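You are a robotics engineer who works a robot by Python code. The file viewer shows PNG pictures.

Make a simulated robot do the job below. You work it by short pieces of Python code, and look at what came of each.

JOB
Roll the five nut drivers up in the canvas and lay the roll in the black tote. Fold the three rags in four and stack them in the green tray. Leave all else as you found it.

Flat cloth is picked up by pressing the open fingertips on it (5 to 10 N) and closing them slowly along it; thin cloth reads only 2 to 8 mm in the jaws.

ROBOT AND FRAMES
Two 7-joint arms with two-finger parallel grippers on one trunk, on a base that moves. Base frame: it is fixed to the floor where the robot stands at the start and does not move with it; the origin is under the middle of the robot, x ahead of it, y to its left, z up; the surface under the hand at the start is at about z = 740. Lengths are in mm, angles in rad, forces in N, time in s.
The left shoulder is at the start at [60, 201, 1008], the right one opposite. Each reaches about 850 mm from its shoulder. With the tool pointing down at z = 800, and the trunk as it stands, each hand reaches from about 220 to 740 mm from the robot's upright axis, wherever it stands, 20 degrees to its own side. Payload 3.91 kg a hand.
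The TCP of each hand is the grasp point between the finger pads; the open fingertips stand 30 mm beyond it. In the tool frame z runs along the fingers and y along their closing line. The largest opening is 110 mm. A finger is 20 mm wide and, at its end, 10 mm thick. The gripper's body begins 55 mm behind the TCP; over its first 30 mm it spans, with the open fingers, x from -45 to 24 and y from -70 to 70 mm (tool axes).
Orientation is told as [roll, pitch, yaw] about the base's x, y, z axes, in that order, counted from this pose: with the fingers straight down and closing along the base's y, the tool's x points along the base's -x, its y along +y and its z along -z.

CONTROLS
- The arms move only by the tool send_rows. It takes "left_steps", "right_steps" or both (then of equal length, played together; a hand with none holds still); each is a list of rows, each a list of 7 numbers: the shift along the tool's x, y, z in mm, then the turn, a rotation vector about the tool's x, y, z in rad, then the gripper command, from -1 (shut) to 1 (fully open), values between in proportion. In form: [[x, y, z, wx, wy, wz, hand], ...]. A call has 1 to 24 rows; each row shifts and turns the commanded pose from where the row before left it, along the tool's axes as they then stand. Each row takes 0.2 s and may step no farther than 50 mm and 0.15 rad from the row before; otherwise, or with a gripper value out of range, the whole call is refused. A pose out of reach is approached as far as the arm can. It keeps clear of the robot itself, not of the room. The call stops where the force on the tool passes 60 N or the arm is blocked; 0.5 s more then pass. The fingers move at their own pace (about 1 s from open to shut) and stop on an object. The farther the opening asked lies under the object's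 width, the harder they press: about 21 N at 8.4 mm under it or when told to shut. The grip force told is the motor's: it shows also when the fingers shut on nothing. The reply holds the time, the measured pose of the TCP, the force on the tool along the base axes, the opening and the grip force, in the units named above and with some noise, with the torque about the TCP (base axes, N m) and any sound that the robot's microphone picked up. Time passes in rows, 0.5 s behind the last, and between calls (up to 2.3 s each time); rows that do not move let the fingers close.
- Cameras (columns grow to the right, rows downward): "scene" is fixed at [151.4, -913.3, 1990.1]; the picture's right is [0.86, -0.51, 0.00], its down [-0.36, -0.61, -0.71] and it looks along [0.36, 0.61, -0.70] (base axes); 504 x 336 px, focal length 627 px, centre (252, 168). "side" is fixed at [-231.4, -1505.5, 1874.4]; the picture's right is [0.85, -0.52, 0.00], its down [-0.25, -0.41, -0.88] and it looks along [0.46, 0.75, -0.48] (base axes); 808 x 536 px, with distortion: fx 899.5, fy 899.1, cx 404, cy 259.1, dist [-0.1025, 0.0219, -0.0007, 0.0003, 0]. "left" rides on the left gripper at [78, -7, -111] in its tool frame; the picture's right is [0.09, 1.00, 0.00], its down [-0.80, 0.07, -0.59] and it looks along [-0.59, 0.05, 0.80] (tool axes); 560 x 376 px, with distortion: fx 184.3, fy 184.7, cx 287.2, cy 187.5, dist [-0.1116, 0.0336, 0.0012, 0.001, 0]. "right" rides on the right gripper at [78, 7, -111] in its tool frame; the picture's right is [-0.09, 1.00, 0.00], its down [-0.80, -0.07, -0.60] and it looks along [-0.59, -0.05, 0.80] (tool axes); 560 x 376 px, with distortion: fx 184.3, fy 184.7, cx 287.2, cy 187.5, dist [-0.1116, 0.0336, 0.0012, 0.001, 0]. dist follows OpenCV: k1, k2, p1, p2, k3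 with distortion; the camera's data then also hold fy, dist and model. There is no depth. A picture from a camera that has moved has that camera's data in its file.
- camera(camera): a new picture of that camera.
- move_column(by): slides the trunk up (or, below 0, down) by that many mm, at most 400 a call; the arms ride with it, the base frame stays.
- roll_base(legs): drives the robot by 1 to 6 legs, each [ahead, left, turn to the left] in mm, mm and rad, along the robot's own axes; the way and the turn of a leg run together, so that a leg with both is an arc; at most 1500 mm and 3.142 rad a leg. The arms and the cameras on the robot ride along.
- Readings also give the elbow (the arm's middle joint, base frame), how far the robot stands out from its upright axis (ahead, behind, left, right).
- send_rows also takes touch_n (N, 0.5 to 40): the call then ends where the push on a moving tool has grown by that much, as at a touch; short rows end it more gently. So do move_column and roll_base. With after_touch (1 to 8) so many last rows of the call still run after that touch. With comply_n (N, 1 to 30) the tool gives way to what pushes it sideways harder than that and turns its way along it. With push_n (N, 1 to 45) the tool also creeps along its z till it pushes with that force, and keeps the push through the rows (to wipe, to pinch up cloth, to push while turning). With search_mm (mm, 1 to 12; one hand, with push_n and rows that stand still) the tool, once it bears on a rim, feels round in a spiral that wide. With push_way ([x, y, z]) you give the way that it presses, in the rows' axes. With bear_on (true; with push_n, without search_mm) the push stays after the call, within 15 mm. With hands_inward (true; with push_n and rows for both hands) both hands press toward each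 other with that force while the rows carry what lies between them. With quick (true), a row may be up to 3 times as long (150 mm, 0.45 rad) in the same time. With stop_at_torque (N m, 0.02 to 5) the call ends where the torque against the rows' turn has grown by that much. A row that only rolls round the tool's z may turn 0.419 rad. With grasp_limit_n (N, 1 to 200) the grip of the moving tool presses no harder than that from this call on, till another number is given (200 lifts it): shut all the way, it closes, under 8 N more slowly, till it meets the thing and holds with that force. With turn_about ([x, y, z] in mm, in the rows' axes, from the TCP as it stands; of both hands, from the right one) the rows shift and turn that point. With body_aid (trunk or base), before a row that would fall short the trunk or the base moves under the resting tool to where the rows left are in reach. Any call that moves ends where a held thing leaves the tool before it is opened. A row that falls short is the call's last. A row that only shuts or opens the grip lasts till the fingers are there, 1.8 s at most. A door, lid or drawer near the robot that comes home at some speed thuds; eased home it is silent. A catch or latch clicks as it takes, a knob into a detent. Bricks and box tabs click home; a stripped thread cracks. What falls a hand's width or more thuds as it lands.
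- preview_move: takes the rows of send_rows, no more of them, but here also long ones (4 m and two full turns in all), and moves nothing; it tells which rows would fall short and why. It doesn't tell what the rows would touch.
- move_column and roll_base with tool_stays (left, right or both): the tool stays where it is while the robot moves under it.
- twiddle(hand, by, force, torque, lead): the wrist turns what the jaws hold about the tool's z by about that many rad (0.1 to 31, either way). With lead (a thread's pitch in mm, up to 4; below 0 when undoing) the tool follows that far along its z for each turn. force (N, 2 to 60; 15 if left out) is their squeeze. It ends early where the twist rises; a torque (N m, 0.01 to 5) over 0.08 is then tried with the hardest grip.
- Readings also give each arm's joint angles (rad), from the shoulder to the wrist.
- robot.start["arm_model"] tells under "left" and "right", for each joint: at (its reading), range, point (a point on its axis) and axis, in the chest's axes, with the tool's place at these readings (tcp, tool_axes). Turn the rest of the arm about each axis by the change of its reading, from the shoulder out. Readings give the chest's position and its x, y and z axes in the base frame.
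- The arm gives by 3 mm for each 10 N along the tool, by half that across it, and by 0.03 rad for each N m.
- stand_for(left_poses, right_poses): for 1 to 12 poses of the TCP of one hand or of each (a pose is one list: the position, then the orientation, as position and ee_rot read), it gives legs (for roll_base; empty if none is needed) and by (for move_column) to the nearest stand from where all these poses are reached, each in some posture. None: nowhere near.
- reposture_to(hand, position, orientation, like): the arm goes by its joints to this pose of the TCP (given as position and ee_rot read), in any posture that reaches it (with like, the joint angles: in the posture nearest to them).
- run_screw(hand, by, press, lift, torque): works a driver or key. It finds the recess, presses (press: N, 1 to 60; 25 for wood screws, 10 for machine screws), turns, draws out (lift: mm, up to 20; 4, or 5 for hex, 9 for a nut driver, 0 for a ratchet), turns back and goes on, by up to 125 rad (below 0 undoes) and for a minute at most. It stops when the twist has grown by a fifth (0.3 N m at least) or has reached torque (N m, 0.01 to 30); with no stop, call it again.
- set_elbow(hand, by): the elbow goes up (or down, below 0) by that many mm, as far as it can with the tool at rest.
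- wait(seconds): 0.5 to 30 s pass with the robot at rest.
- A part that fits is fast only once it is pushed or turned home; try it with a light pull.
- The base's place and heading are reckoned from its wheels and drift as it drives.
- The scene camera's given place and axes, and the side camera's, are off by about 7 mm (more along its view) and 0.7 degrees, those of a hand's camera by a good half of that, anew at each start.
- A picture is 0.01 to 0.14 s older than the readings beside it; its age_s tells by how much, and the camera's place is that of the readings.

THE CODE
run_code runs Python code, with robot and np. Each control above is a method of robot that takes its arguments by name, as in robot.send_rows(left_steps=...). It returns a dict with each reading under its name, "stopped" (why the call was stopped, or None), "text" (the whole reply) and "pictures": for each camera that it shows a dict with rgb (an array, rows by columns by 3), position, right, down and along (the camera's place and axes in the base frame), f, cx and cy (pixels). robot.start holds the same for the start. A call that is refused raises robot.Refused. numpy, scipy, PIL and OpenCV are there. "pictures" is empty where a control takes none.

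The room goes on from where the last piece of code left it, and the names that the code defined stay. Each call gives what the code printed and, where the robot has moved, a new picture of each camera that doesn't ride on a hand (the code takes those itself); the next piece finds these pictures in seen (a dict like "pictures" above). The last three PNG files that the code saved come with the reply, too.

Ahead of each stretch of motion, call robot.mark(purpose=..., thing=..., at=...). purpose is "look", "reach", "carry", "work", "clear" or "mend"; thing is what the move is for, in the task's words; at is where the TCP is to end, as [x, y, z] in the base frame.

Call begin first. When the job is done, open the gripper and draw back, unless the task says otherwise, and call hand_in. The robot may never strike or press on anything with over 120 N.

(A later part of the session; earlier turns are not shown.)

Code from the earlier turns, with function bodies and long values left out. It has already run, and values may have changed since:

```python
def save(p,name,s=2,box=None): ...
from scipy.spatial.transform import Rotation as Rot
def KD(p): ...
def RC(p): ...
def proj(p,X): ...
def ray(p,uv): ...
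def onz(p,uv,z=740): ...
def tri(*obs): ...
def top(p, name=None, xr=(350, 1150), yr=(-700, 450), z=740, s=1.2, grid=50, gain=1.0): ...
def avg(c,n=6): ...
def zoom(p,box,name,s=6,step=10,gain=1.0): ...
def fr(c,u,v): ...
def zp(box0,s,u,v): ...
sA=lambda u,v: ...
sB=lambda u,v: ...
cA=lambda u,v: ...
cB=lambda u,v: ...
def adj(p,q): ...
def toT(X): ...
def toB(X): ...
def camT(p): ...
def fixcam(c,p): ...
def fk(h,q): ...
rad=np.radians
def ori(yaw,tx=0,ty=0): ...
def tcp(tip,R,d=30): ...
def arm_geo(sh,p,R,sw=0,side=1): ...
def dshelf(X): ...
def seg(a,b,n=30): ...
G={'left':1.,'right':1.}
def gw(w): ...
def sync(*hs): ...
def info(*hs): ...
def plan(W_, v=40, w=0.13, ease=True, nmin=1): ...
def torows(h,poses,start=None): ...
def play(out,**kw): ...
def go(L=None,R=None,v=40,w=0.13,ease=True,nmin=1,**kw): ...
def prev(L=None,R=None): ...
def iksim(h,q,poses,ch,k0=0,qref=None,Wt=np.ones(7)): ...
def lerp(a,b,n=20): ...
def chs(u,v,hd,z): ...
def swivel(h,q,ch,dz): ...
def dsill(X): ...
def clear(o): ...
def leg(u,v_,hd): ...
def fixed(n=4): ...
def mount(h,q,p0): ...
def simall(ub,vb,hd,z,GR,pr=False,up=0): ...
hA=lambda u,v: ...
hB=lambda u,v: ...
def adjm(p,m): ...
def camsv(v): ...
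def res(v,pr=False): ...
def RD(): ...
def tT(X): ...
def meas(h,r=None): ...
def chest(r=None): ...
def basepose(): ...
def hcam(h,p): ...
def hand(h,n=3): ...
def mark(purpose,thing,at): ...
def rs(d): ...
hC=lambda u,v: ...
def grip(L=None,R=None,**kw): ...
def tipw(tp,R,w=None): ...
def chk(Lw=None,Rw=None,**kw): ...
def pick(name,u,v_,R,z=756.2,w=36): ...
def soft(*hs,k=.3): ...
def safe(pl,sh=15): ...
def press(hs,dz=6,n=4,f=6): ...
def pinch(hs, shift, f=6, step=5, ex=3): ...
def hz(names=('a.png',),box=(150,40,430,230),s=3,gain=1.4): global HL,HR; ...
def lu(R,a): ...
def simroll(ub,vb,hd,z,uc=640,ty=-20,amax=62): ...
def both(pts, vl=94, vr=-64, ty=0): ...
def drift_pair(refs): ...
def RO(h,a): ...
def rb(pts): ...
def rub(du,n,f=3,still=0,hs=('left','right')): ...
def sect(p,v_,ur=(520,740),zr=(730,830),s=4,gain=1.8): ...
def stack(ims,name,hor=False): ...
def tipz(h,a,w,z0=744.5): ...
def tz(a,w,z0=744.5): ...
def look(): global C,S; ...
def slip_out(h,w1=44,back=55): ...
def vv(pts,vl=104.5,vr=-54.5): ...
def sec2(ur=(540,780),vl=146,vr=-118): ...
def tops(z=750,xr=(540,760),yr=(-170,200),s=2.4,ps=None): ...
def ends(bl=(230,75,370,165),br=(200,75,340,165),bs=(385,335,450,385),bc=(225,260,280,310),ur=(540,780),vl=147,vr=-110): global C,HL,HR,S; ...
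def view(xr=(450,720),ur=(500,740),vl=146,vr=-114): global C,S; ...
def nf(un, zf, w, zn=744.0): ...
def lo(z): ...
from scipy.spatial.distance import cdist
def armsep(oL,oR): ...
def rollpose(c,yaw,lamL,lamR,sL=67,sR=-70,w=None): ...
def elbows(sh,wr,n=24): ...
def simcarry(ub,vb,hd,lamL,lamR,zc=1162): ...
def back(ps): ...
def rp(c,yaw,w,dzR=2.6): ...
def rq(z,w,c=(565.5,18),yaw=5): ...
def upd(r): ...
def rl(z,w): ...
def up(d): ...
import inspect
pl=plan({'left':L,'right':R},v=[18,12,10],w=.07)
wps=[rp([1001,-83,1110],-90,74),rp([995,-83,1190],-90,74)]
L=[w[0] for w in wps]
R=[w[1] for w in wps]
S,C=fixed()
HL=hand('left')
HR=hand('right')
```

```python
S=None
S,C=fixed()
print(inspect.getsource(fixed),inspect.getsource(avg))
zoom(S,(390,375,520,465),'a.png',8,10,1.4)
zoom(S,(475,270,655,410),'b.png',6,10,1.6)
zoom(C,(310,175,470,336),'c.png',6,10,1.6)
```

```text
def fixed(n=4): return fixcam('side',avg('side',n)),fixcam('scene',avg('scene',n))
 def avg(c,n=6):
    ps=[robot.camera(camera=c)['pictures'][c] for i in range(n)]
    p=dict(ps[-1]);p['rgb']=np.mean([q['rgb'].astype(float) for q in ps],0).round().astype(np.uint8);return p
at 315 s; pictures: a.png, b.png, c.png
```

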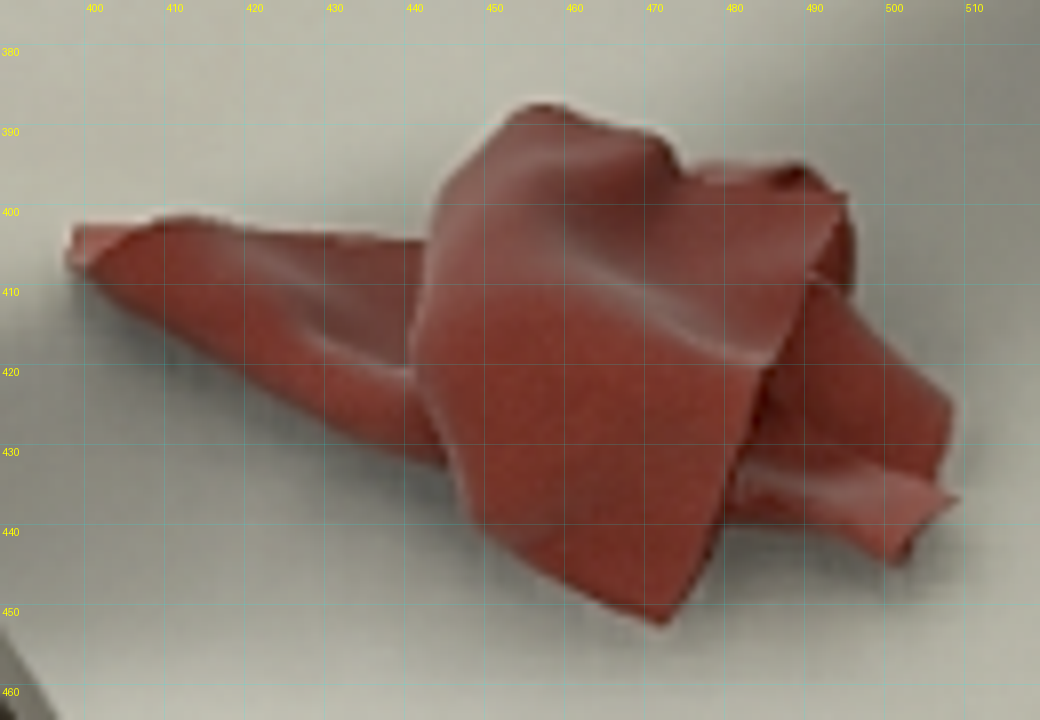

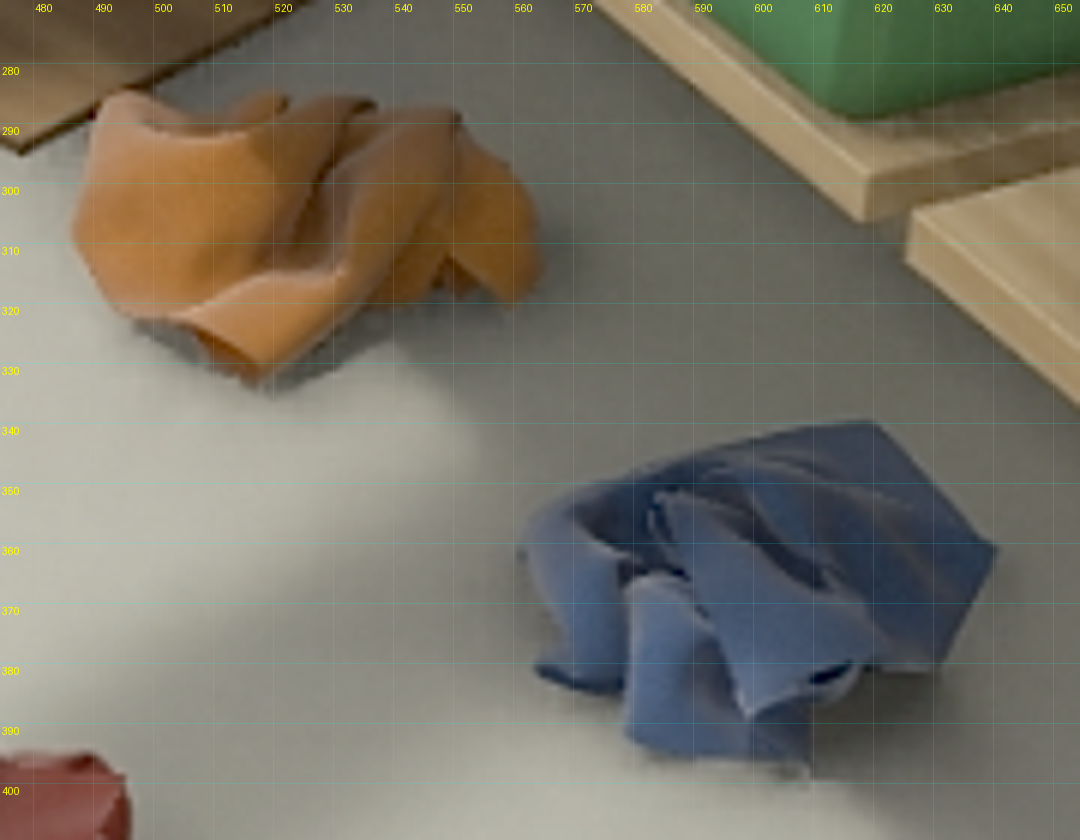

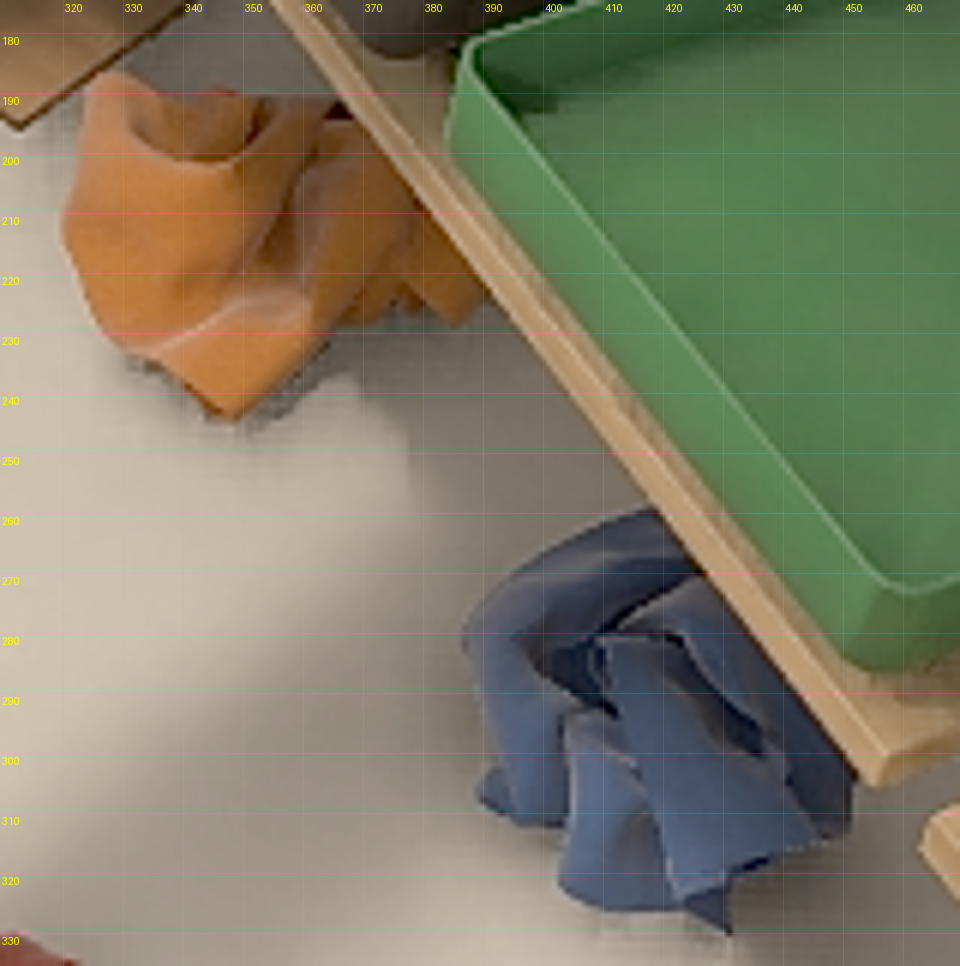

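```python
print(robot.start['text'][:1500])
for h in ('left',):
    print([j['range'] for j in robot.start['arm_model'][h]['joints']] if 'joints' in robot.start['arm_model'][h] else robot.start['arm_model'][h])
zoom(S,(180,380,480,536),'a.png',3,20,2.0)
```

```text
t: 0.0
left_position: [501.8, 229.9, 911.1]
left_ee_rot: [0.0, 0.002, 0.0]
left_force: [0.0, 0.0, 0.0]
left_ft_torque: [0.0, 0.0, 0.0]
left_width: 110.0
left_finger_force: 0.1
left_joint angles: [-0.072, 0.564, -0.066, 1.597, -0.372, 1.019, 0.216]
left_elbow: [240.0, 287.0, 1281.0]
right_position: [417.7, -155.2, 909.9]
right_ee_rot: [-0.003, 0.002, 0.002]
right_force: [0.0, 0.0, 0.0]
right_ft_torque: [0.0, 0.0, 0.0]
right_width: 110.0
right_finger_force: 0.0
right_joint angles: [-0.34, 0.443, -0.145, 1.915, -0.367, 0.894, 0.45]
right_elbow: [197.0, -261.0, 1311.0]
trunk travel left (down, up): [-452.0, 138.0]
robot x, y, heading: [-0.2, 4.2, 0.001]
stands out: [550.0, 290.0, 350.0, 320.0]
chest position: [2.0, 0.2, 1007.7]
chest axes: [[1.0, 0.0, -0.002], [0.0, 1.0, -0.0002], [0.002, 0.0002, 1.0]]
{'at': [-0.07191, 0.56426, -0.0665, 1.5961, -0.37158, 1.01927, 0.21694], 'range': [[-2.25147, 2.25147], [-1.46608, 2.05949], [-2.56563, 2.56563], [0.03491, 2.6529], [-2.86234, 2.86234], [-2.00713, 2.00713], [-3.00197, 3.00197]], 'point': [[58.3, 146.1, -150.8], [58.0, 201.2, 0.4], [111.9, 226.9, 82.3], [237.7, 286.9, 273.5], [320.9, 268.6, 221.4], [497.6, 229.5, 110.7], [497.8, 229.6, 40.7]], 'axis': [[-0.0019, 0.3427, 0.9394], [0.0726, 0.937, -0.3417], [-0.5317, -0.2535, -0.8081], [0.0163, 0.9509, -0.309], [-0.833, 0.1839, 0.5218], [0.216, 0.9764, 0.0008], [-0.0027, -0.0002, 1.0]], 'slides': [False, False, False, False, False, False, False], 'tcp': [498.2, 229.6, -94.3], 'tool_axes': [[-1.0, 0.0008, -0.0027], [0.0008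, 1.0, 0.0002], [0.0027, 0.0002, -1.0]]}
at 315 s; pictures: a.png
```

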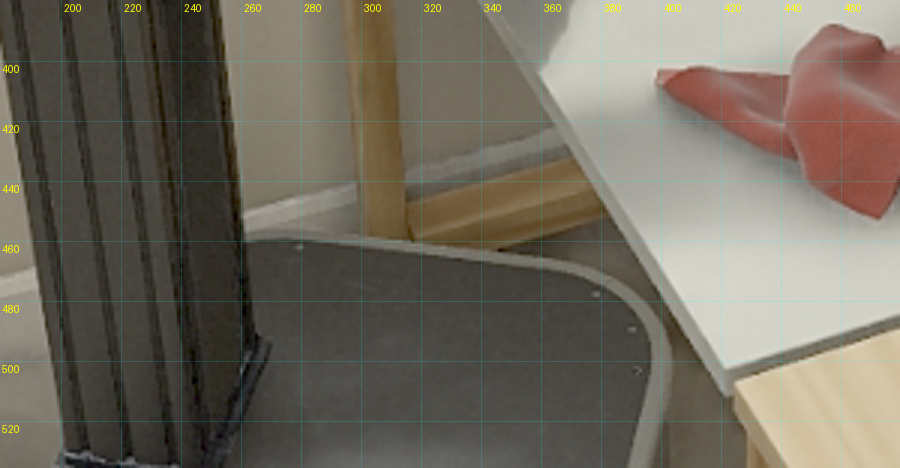

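```python
u0,v0,h0=basepose();Rb=Rot.from_euler('z',h0,degrees=True).as_matrix()
px=np.array([[265,457],[310,461],[365,466],[385,472],[399,485],[403,500],[400,520],[398,535.]])
for z in (200,250,280,300,330):
    X=(onz(S,px,z)-[u0,v0,0])@Rb;print(z,X[:,:2].round().tolist())
print('column foot',[( (onz(S,np.array([[269,494],[247,535.]]),z)-[u0,v0,0])@Rb).round()[:,:2].tolist() for z in (280,300,330)])
top(S,'a.png',(400,1200),(-520,520),740,1.0)
```

```text
200 [[-172.0, 274.0], [-45.0, 279.0], [108.0, 284.0], [166.0, 269.0], [212.0, 226.0], [232.0, 172.0], [236.0, 101.0], [239.0, 49.0]]
250 [[-151.0, 221.0], [-28.0, 225.0], [121.0, 230.0], [177.0, 216.0], [221.0, 173.0], [240.0, 122.0], [244.0, 52.0], [248.0, 2.0]]
280 [[-139.0, 188.0], [-18.0, 193.0], [128.0, 198.0], [183.0, 184.0], [227.0, 142.0], [245.0, 91.0], [249.0, 23.0], [253.0, -26.0]]
300 [[-130.0, 167.0], [-11.0, 171.0], [133.0, 176.0], [187.0, 162.0], [230.0, 121.0], [249.0, 71.0], [253.0, 4.0], [256.0, -45.0]]
330 [[-118.0, 135.0], [-1.0, 139.0], [140.0, 144.0], [194.0, 130.0], [236.0, 90.0], [254.0, 41.0], [258.0, -25.0], [261.0, -73.0]]
column foot [[[-89.0, 57.0], [-101.0, -85.0]], [[-81.0, 37.0], [-93.0, -103.0]], [[-70.0, 7.0], [-81.0, -130.0]]]
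at 315 s; pictures: a.png
```

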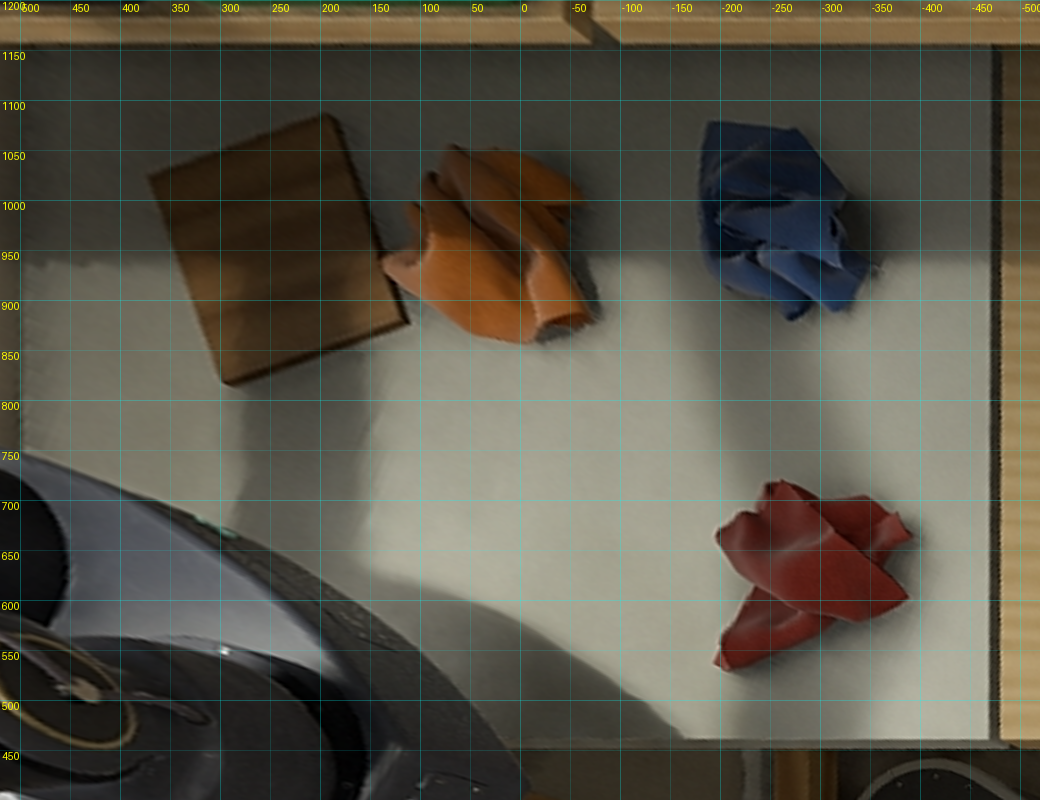

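```python
def Rz(a): return Rot.from_euler('z',a,degrees=True).as_matrix()
def rel(wp,B,B0=None):
    # waypoint wanted at stand B -> the same arm posture at the present stand
    B0=B0 or basepose();Q=Rz(B0[2]-B[2]);return (Q@(wp[0]-[B[0],B[1],0])+[B0[0],B0[1],0],Q@wp[1])+tuple(wp[2:])
def RL(yaw=0,out=0,back=0):
    # left hand, camera outward; out: body leans outward; back: leans toward the robot (about the hands' line)
    return Rz(yaw)@lu(ori(-90,0,-out),back)
def RR(yaw=0,out=0,back=0):
    return Rz(yaw)@lu(ori(90,0,-out),back)
print(RL(0,20,20).round(2),RR(0,20,20).round(2))
F=(140,-190,0)
eL=rel(tipw([570,-110,960],RL(0,20),70),F);eR=rel(tipw([590,-385,930],RR(20,0),40),F)
print(eL[0].round(),eR[0].round())
mL=tipw([860,-95,1185],Rz(-65)@ori(-90,0,0),72);mR=tipw([745,-200,1150],Rz(-60)@ori(90,0,-15),60)
m2L=tipw([755,-90,1110],Rz(-42)@ori(-90,0,-10),70);m2R=tipw([655,-320,1040],Rz(-33)@ori(90,0,-5),50)
pl=plan({'left':[mL,m2L,eL],'right':[mR,m2R,eR]},v=40,w=.13)
def body(p,R):
    # points on the hand: tips, body corners, camera
    B=[[0,0,30],[0,60,30],[0,-60,30]]+[[x,y,z] for x in(-45,24) for y in(-70,70) for z in(-55,-110)]+[[x,y,z] for x in(62,100) for y in (-25,25) for z in(-92,-135)]+[[x,y,-205] for x in(-55,55) for y in (-55,55)]
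    return np.array(B)@R.T+p
def hsafe(pl):
    for h in pl:
        Xs=[body(a,b) for a,b,_ in pl[h]];X=np.concatenate(Xs)
        du=np.maximum(838-X[:,0],0);dz=np.maximum(np.maximum(1043-X[:,2],X[:,2]-1111),0)
        print(h,'hand to shelf+bins',np.hypot(du,dz).min().round(),'lowest body z',min(x[3:,2].min() for x in Xs).round(),'max v',X[:,1].max().round())
    if len(pl)==2: print('hand-hand',min(cdist(body(*a[:2]),body(*b[:2])).min() for a,b in zip(pl['left'],pl['right'])).round())
hsafe(pl);safe(pl)
prev([mL,m2L,eL],[mR,m2R,eR]);print(leg(*F))
```

```text
[[ 0.12  0.94  0.32]
 [ 0.94  0.   -0.34]
 [-0.32  0.34 -0.88]] [[ 0.12 -0.94  0.32]
 [-0.94  0.    0.34]
 [-0.32 -0.34 -0.88]]
[ 776. -117.  988.] [ 637. -367.  960.]
left hand to shelf+bins 0.0 lowest body z 1032.0 max v 25.0
right hand to shelf+bins 64.0 lowest body z 1015.0 max v -22.0
hand-hand 68.0
left 15 {'shelf': 79, 'elbv': 226, 'sill': 263, 'err': 0, 'elb': [777.0, 187.0, 1371.0], 'q': [0.28, 0.68, 0.54, 1.92, -0.54, 0.68, -0.98]}
right 15 {'shelf': 184, 'elbv': -195, 'sill': 579, 'err': 0, 'elb': [421.0, -367.0, 1390.0], 'q': [0.1, 0.66, 0.17, 1.86, -0.68, 0.77, -1.35]}
every row is in reach
[-152.93773090181924, -290.0318669990112, 0.5750929517875807]
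at 315 s; pictures: scene, side
```

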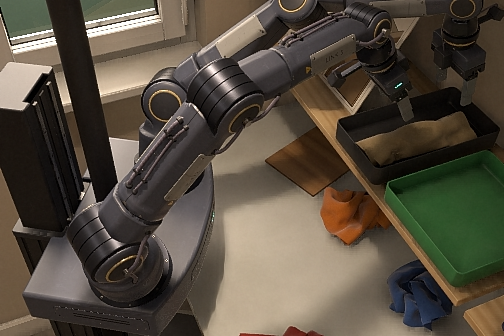

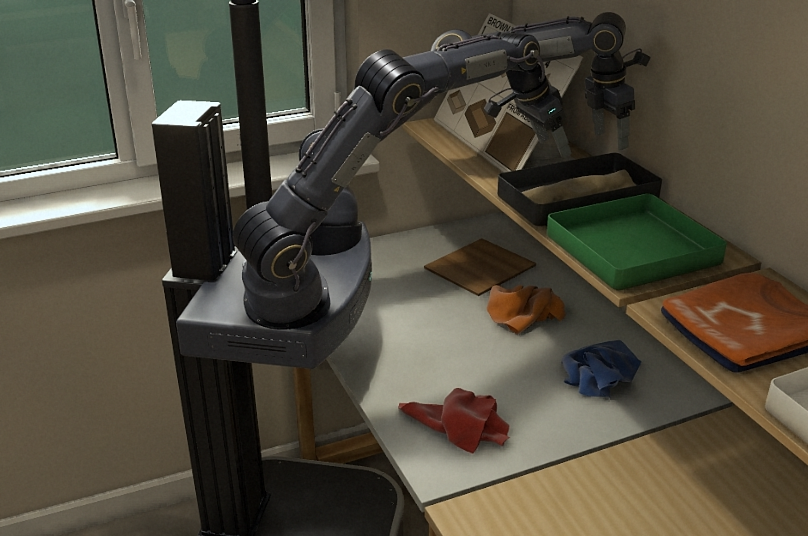

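```python
eL=rel(tipw([505,-140,1000],RL(0,12),70),F);eR=rel(tipw([590,-385,930],RR(20,0),40),F)
mL=tipw([860,-95,1185],Rz(-65)@ori(-90,0,0),72);mR=tipw([735,-215,1150],Rz(-60)@ori(90,0,-15),60)
m2L=tipw([725,-105,1110],Rz(-42)@ori(-90,0,-8),70);m2R=tipw([640,-330,1040],Rz(-33)@ori(90,0,-5),50)
pl=plan({'left':[mL,m2L,eL],'right':[mR,m2R,eR]},v=40,w=.13)
hsafe(pl);safe(pl)
r=prev([mL,m2L,eL],[mR,m2R,eR])
```

```text
left hand to shelf+bins 49.0 lowest body z 1078.0 max v 9.0
right hand to shelf+bins 67.0 lowest body z 1015.0 max v -23.0
hand-hand 75.0
left 15 {'shelf': 160, 'elbv': 213, 'sill': 263, 'err': 0, 'elb': [731.0, 178.0, 1414.0], 'q': [0.07, 0.53, 0.57, 2.07, -0.6, 0.77, -0.66]}
right 15 {'shelf': 184, 'elbv': -194, 'sill': 579, 'err': 0, 'elb': [421.0, -365.0, 1390.0], 'q': [0.09, 0.66, 0.16, 1.86, -0.67, 0.76, -1.35]}
every row is in reach
at 315 s; pictures: scene, side
```

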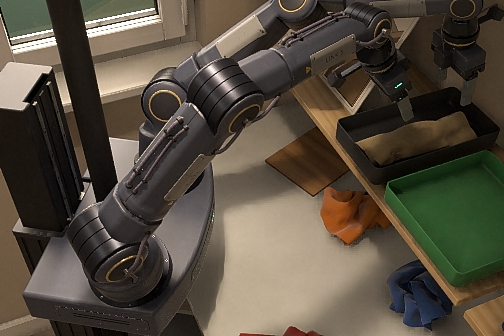

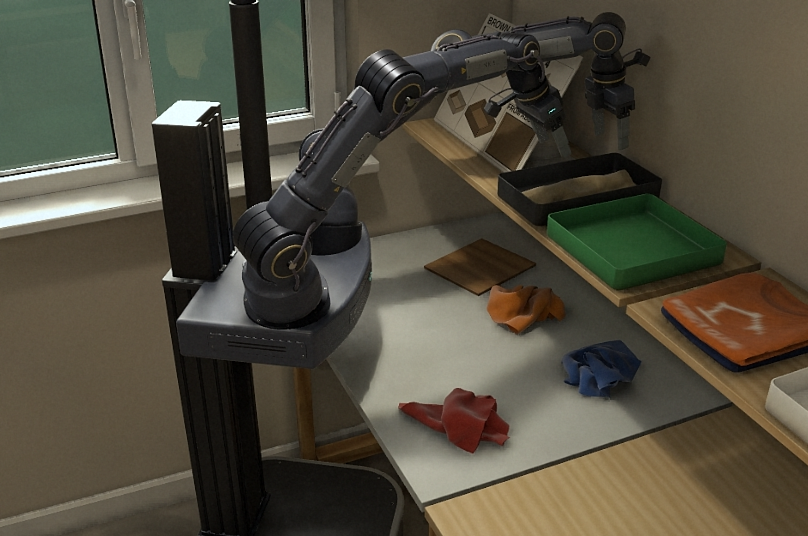

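```python
mark('clear','roll of nut drivers',eL[0])
play(pl);info()
S,C=fixed(); HL=hand('left'); HR=hand('right')
HL0,HR0,S0,C0=HL,HR,S,C
stack([HL['rgb'],HR['rgb']],'a.png',True)
```

```text
left tcp [ 703.2 -109.6 1024.5] tip [ 699.9 -114.4  995.1] err [ 0.6  0.2 -4.8] 0.8 F [-0.3  0.1  0.2] w 71.5 gf 0.1 elb [ 733.  175. 1412.] q [ 0.08  0.55  0.58  2.08 -0.63  0.78 -0.64]
right tcp [ 637.2 -365.3  958.8] tip [ 637.1 -365.2  928.8] err [-0.1  1.6 -1.2] 0.4 F [-0.   0.1  0.2] w 38.9 gf 0.1 elb [ 419. -368. 1390.] q [ 0.1   0.66  0.18  1.87 -0.69  0.77 -1.33]
t 319.5 stopped None {}
at 319 s; pictures: scene, side, a.png
```

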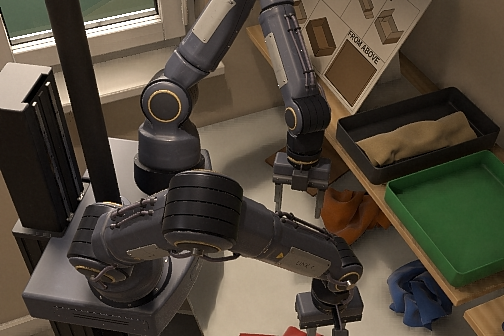

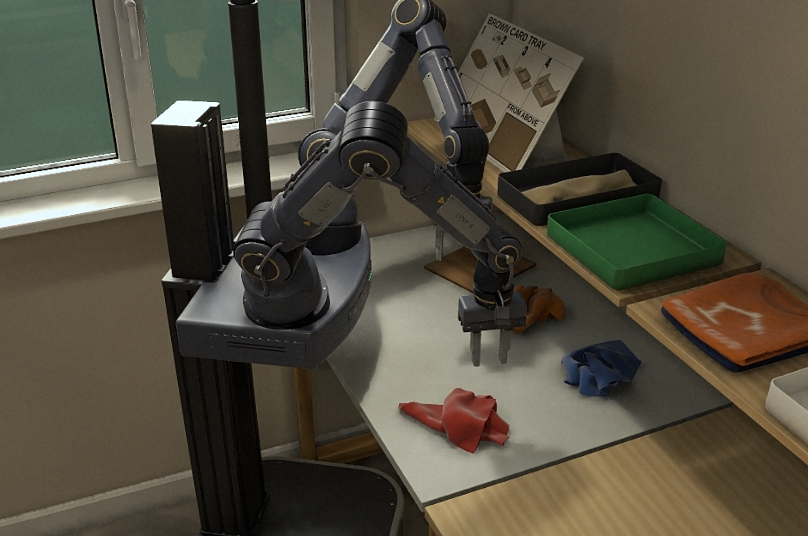

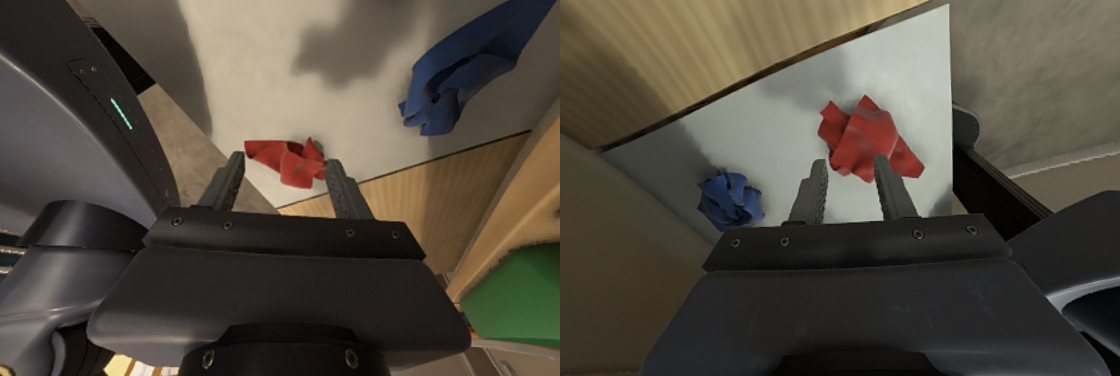

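```python
HL=hand('left',8); HR=hand('right',8);HL0,HR0=HL,HR
zoom(HR,(245,85,375,195),'a.png',8,10,1.3)
zoom(HL,(235,120,345,200),'c.png',9,10,1.3)
tops(745,(490,750),(-430,-160),1.9)
```

```text
at 319 s; pictures: a.png, c.png, b.png
```

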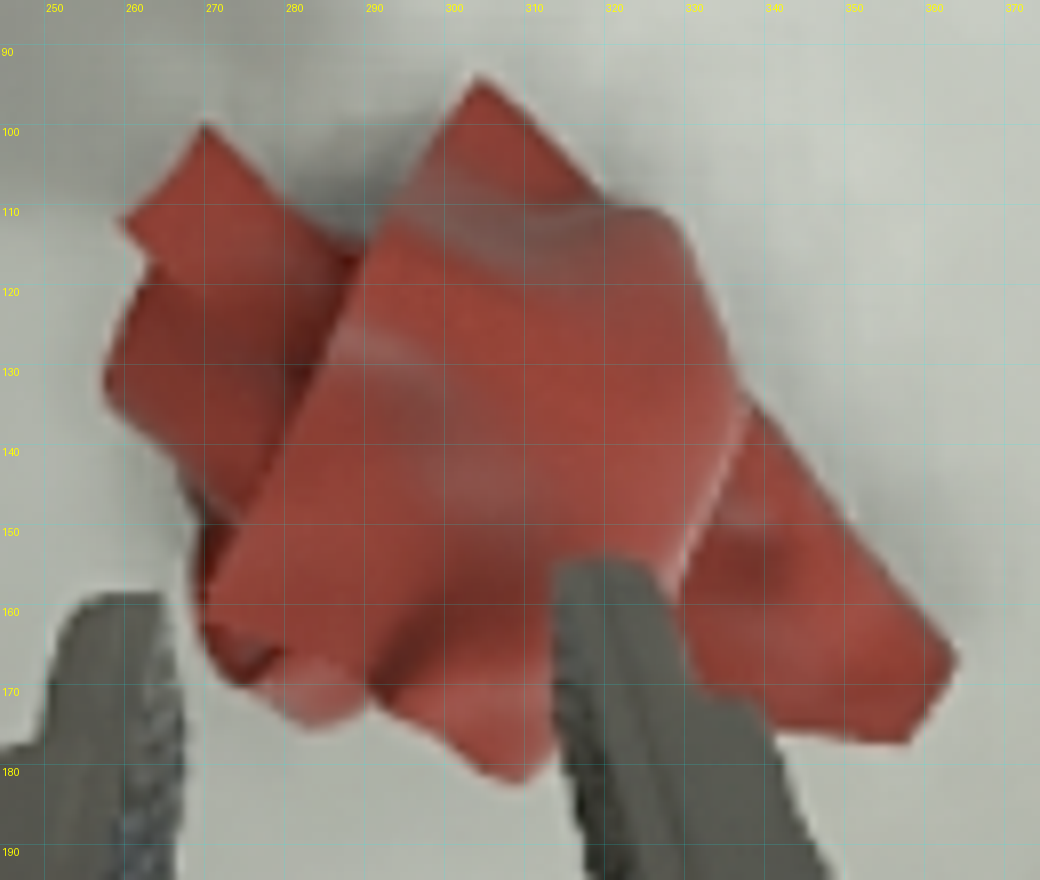

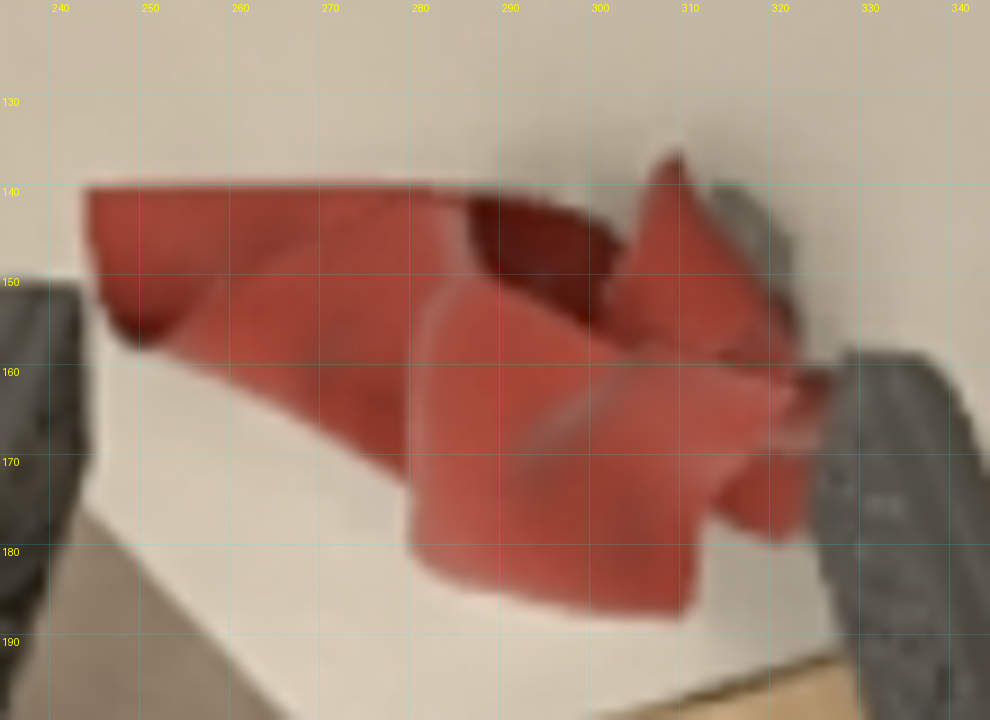

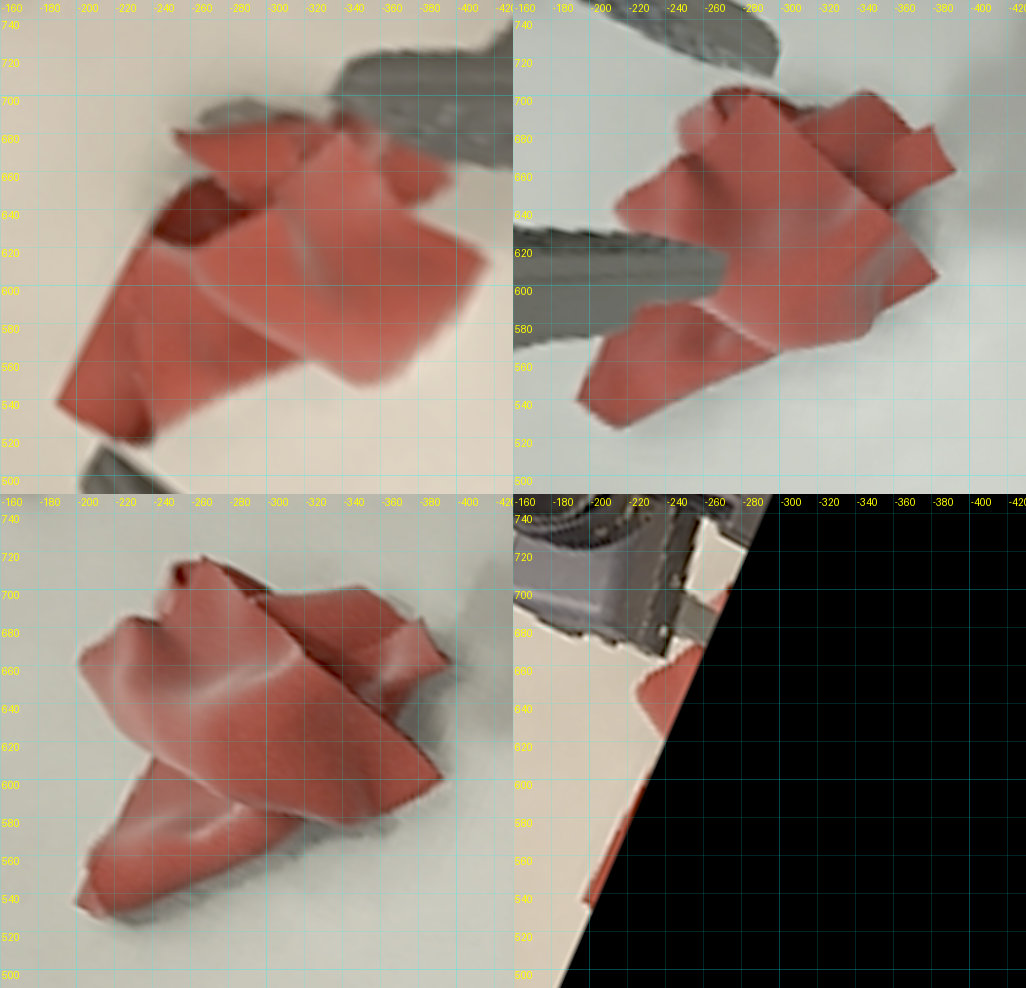

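```python
for nm,a,b in (('b',(472.5,452.5),(304.5,94)),('shoulder',(485.5,420),(287,125)),('edge end',(495,399),(270,162)),('c2',(502,445),(270,100)),('c2b',(509,437),(259.5,112)),('side',(449,441),(320,109)),('a',(399,403),(358,177))):
    X,e=tri((S0,a),(HR0,b));print(nm,X.round(),e,proj(HL0,X[None]).round())
print(tri((HL0,(244,140)),(HR0,(358,177))))
```

```text
b [ 605. -383.  736.] [1.0, 1.0] [[303. 180.]]
shoulder [ 645. -356.  781.] [1.1, 1.1] [[313. 181.]]
edge end [ 695. -302.  776.] [1.4, 1.4] [[324. 158.]]
c2 [ 662. -393.  742.] [1.3, 1.3] [[323. 177.]]
c2b [ 685. -381.  744.] [0.5, 0.5] [[329. 172.]]
side [ 580. -348.  742.] [6.6, 6.6] [[290. 176.]]
a [ 538. -190.  737.] [1.1, 1.1] [[245. 139.]]
(array([ 536.8, -189.9,  740.1]), [1.1, 1.1])
at 319 s; pictures: none, as the robot has not moved
```

```python
def dirv(a): return np.array([np.cos(rad(a)),np.sin(rad(a)),0])
bA=np.array([605,-383,0.]);ya=36
pA=bA+16*dirv(ya+90)+14*dirv(ya)
w1=tipw(pA+[0,0,800],RR(ya),38)
pl=plan({'right':[w1]},v=35,w=.13);hsafe(pl);safe(pl)
mark('reach','red rag',tcp(pA+[0,0,741],RR(ya)))
play(pl,grasp_limit_n=200);info('right')
HR=hand('right',6)
zoom(HR,(200,40,380,200),'a.png',6,10,1.3)
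print(tri((HR0,(304.5,94)),(S0,(472.5,452.5))))
tops(741,(540,690),(-420,-280),3.2,ps=(HR,HR0))
```

```text
right hand to shelf+bins 126.0 lowest body z 885.0 max v -284.0
right 8 {'shelf': 177, 'elbv': -372, 'sill': 580, 'err': 0, 'elb': [466.0, -412.0, 1309.0], 'q': [0.22, 0.95, 0.12, 1.91, -1.13, 0.5, -1.86]}
right tcp [ 605.1 -359.6  829. ] tip [ 604.9 -359.4  799. ] err [-1.8  2.2 -1. ] 0.5 F [-0.   0.2  0.5] w 38.9 gf 0.1 elb [ 466. -412. 1310.] q [ 0.22  0.95  0.12  1.92 -1.13  0.5  -1.85]
t 321.5 stopped None {}
(array([ 604.8, -383.3,  736.2]), [1.0, 1.0])
at 322 s; pictures: scene, side, a.png, b.png
```

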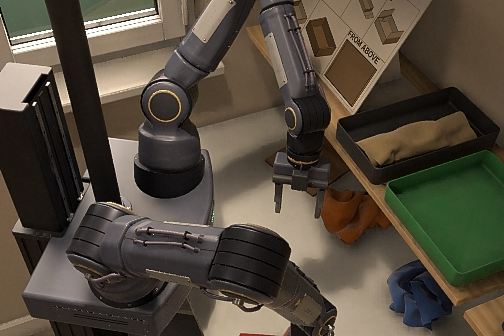

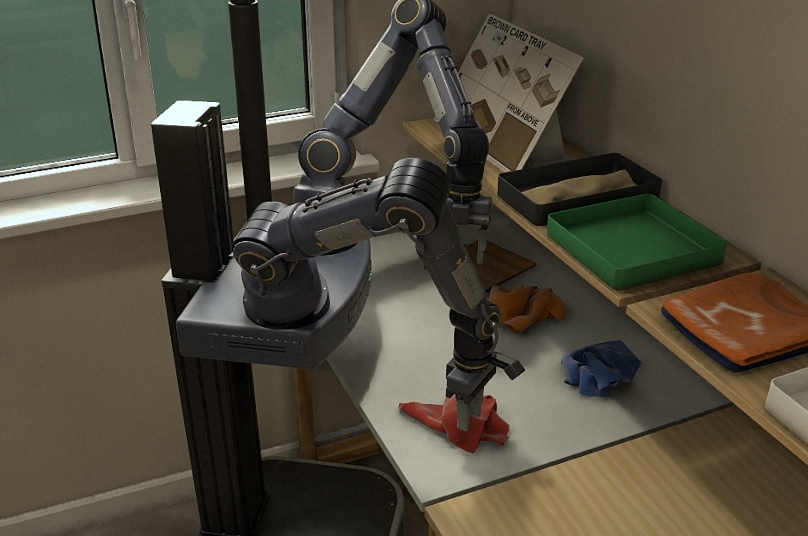

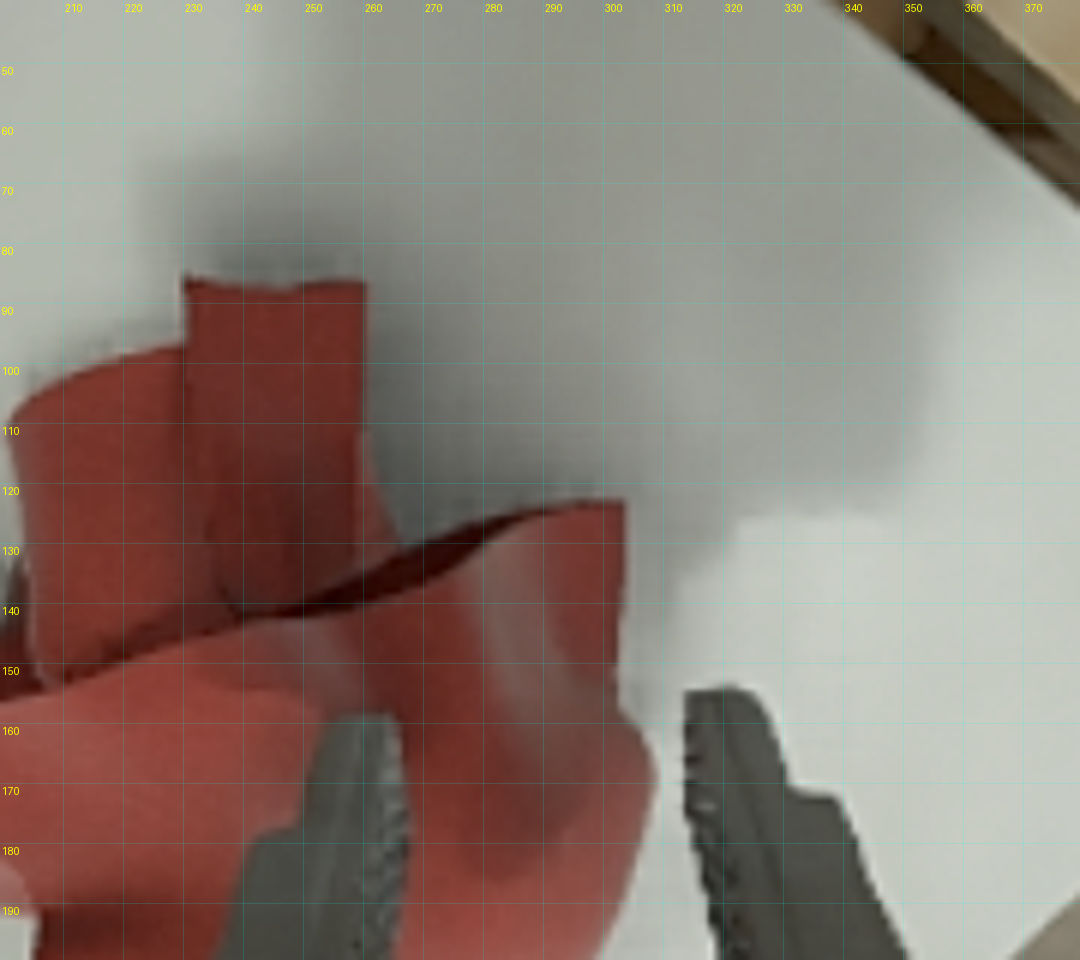

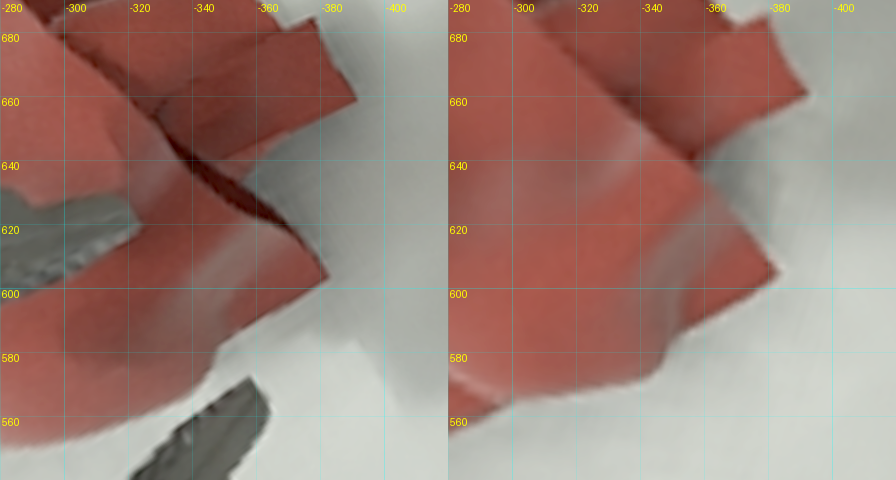

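```python
bA=np.array([604,-383,0.]);ya=33
pA=bA+16*dirv(ya+90)+11*dirv(ya)
soft('right')
go(R=[tipw(pA+[0,0,748],RR(ya),30)],v=14)
mark('work','red rag',tcp(pA+[0,0,741],RR(ya)))
press(['right'],5,3,6);info('right')
HRa=hand('right')
pinch(['right'],{});info('right')
HR=hand('right')
zoom(HRa,(220,90,350,200),'a.png',6,10,1.5);zoom(HR,(220,90,350,200),'b.png',6,10,1.5)
```

```text
right tcp [ 604.7 -364.1  773.9] tip [ 604.6 -364.1  743.9] err [0. 0. 0.] 0.1 F [-0.4  0.   5.7] w 30.8 gf 0.1 elb [ 497. -412. 1270.] q [ 0.19  1.1   0.01  1.84 -1.22  0.38 -1.72]
t 324.7 stopped None {}
right tcp [ 605.8 -363.6  773.6] tip [ 605.8 -363.6  743.6] err [0. 0. 0.] 0.0 F [ 0.7 -0.   6.2] w 2.9 gf 21.2 elb [ 499. -412. 1269.] q [ 0.18  1.1   0.01  1.83 -1.22  0.38 -1.71]
t 327.9 stopped None {}
at 328 s; pictures: scene, side, a.png, b.png
```

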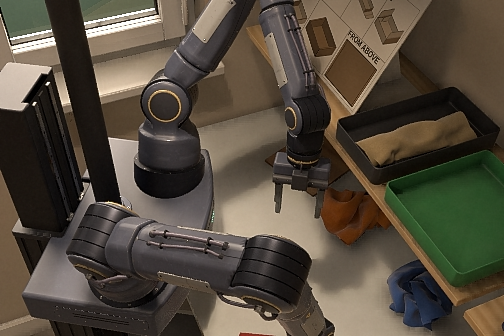

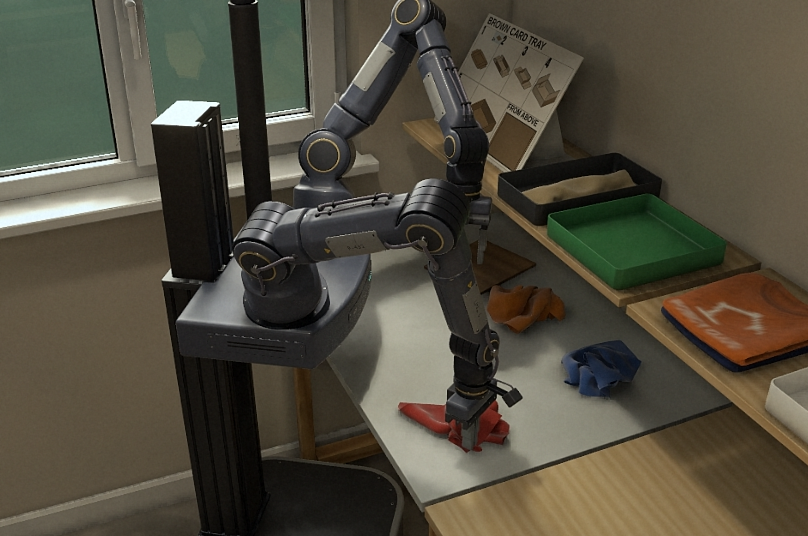

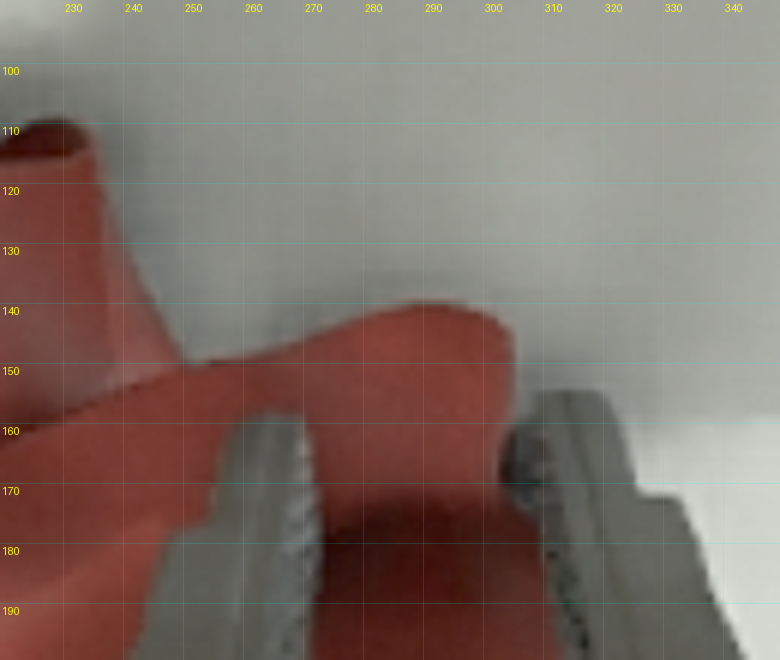

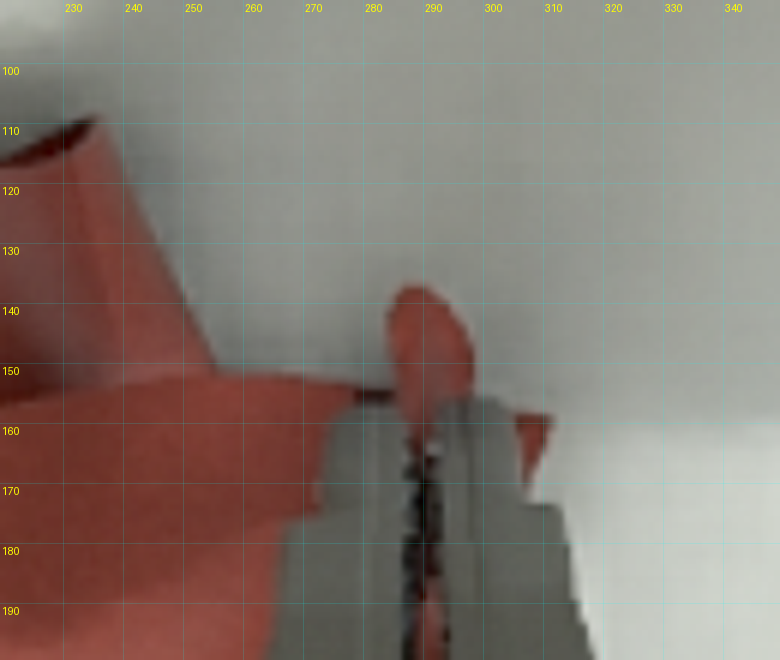

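```python
eR=rel(tipw([590,-330,1180],RR(0,0),None),F);print(eR[0])
pl=plan({'right':[tipw([615,-345,850],RR(20)),tipw([645,-325,1020],RR(-8)),eR]},v=[25,35,35],w=.13);hsafe(pl);safe(pl)
mark('carry','red rag',eR[0])
play(pl);info('right')
S,C=fixed(); HL=hand('left'); HR=hand('right')
stack([HL['rgb'],HR['rgb']],'a.png',True)
zoom(S,(380,200,560,440),'b.png',4,10,1.4)
```

```text
[ 667.23612037 -320.7115133  1210.        ]
right hand to shelf+bins 113.0 lowest body z 839.0 max v -245.0
right 15 {'shelf': 182, 'elbv': -305, 'sill': 579, 'err': 0, 'elb': [357.0, -305.0, 1448.0], 'q': [-0.15, 0.37, 0.3, 1.49, -0.43, 1.46, -1.05]}
right tcp [ 667.  -321.6 1209.1] tip [ 666.9 -321.6 1179.1] err [-0.3 -0.9 -0.9] 0.1 F [-0.2  0.2 -0.1] w 2.9 gf 20.8 elb [ 355. -305. 1449.] q [-0.15  0.36  0.3   1.5  -0.42  1.46 -1.05]
t 331.5 stopped None {}
at 333 s; pictures: scene, side, a.png, b.png
```

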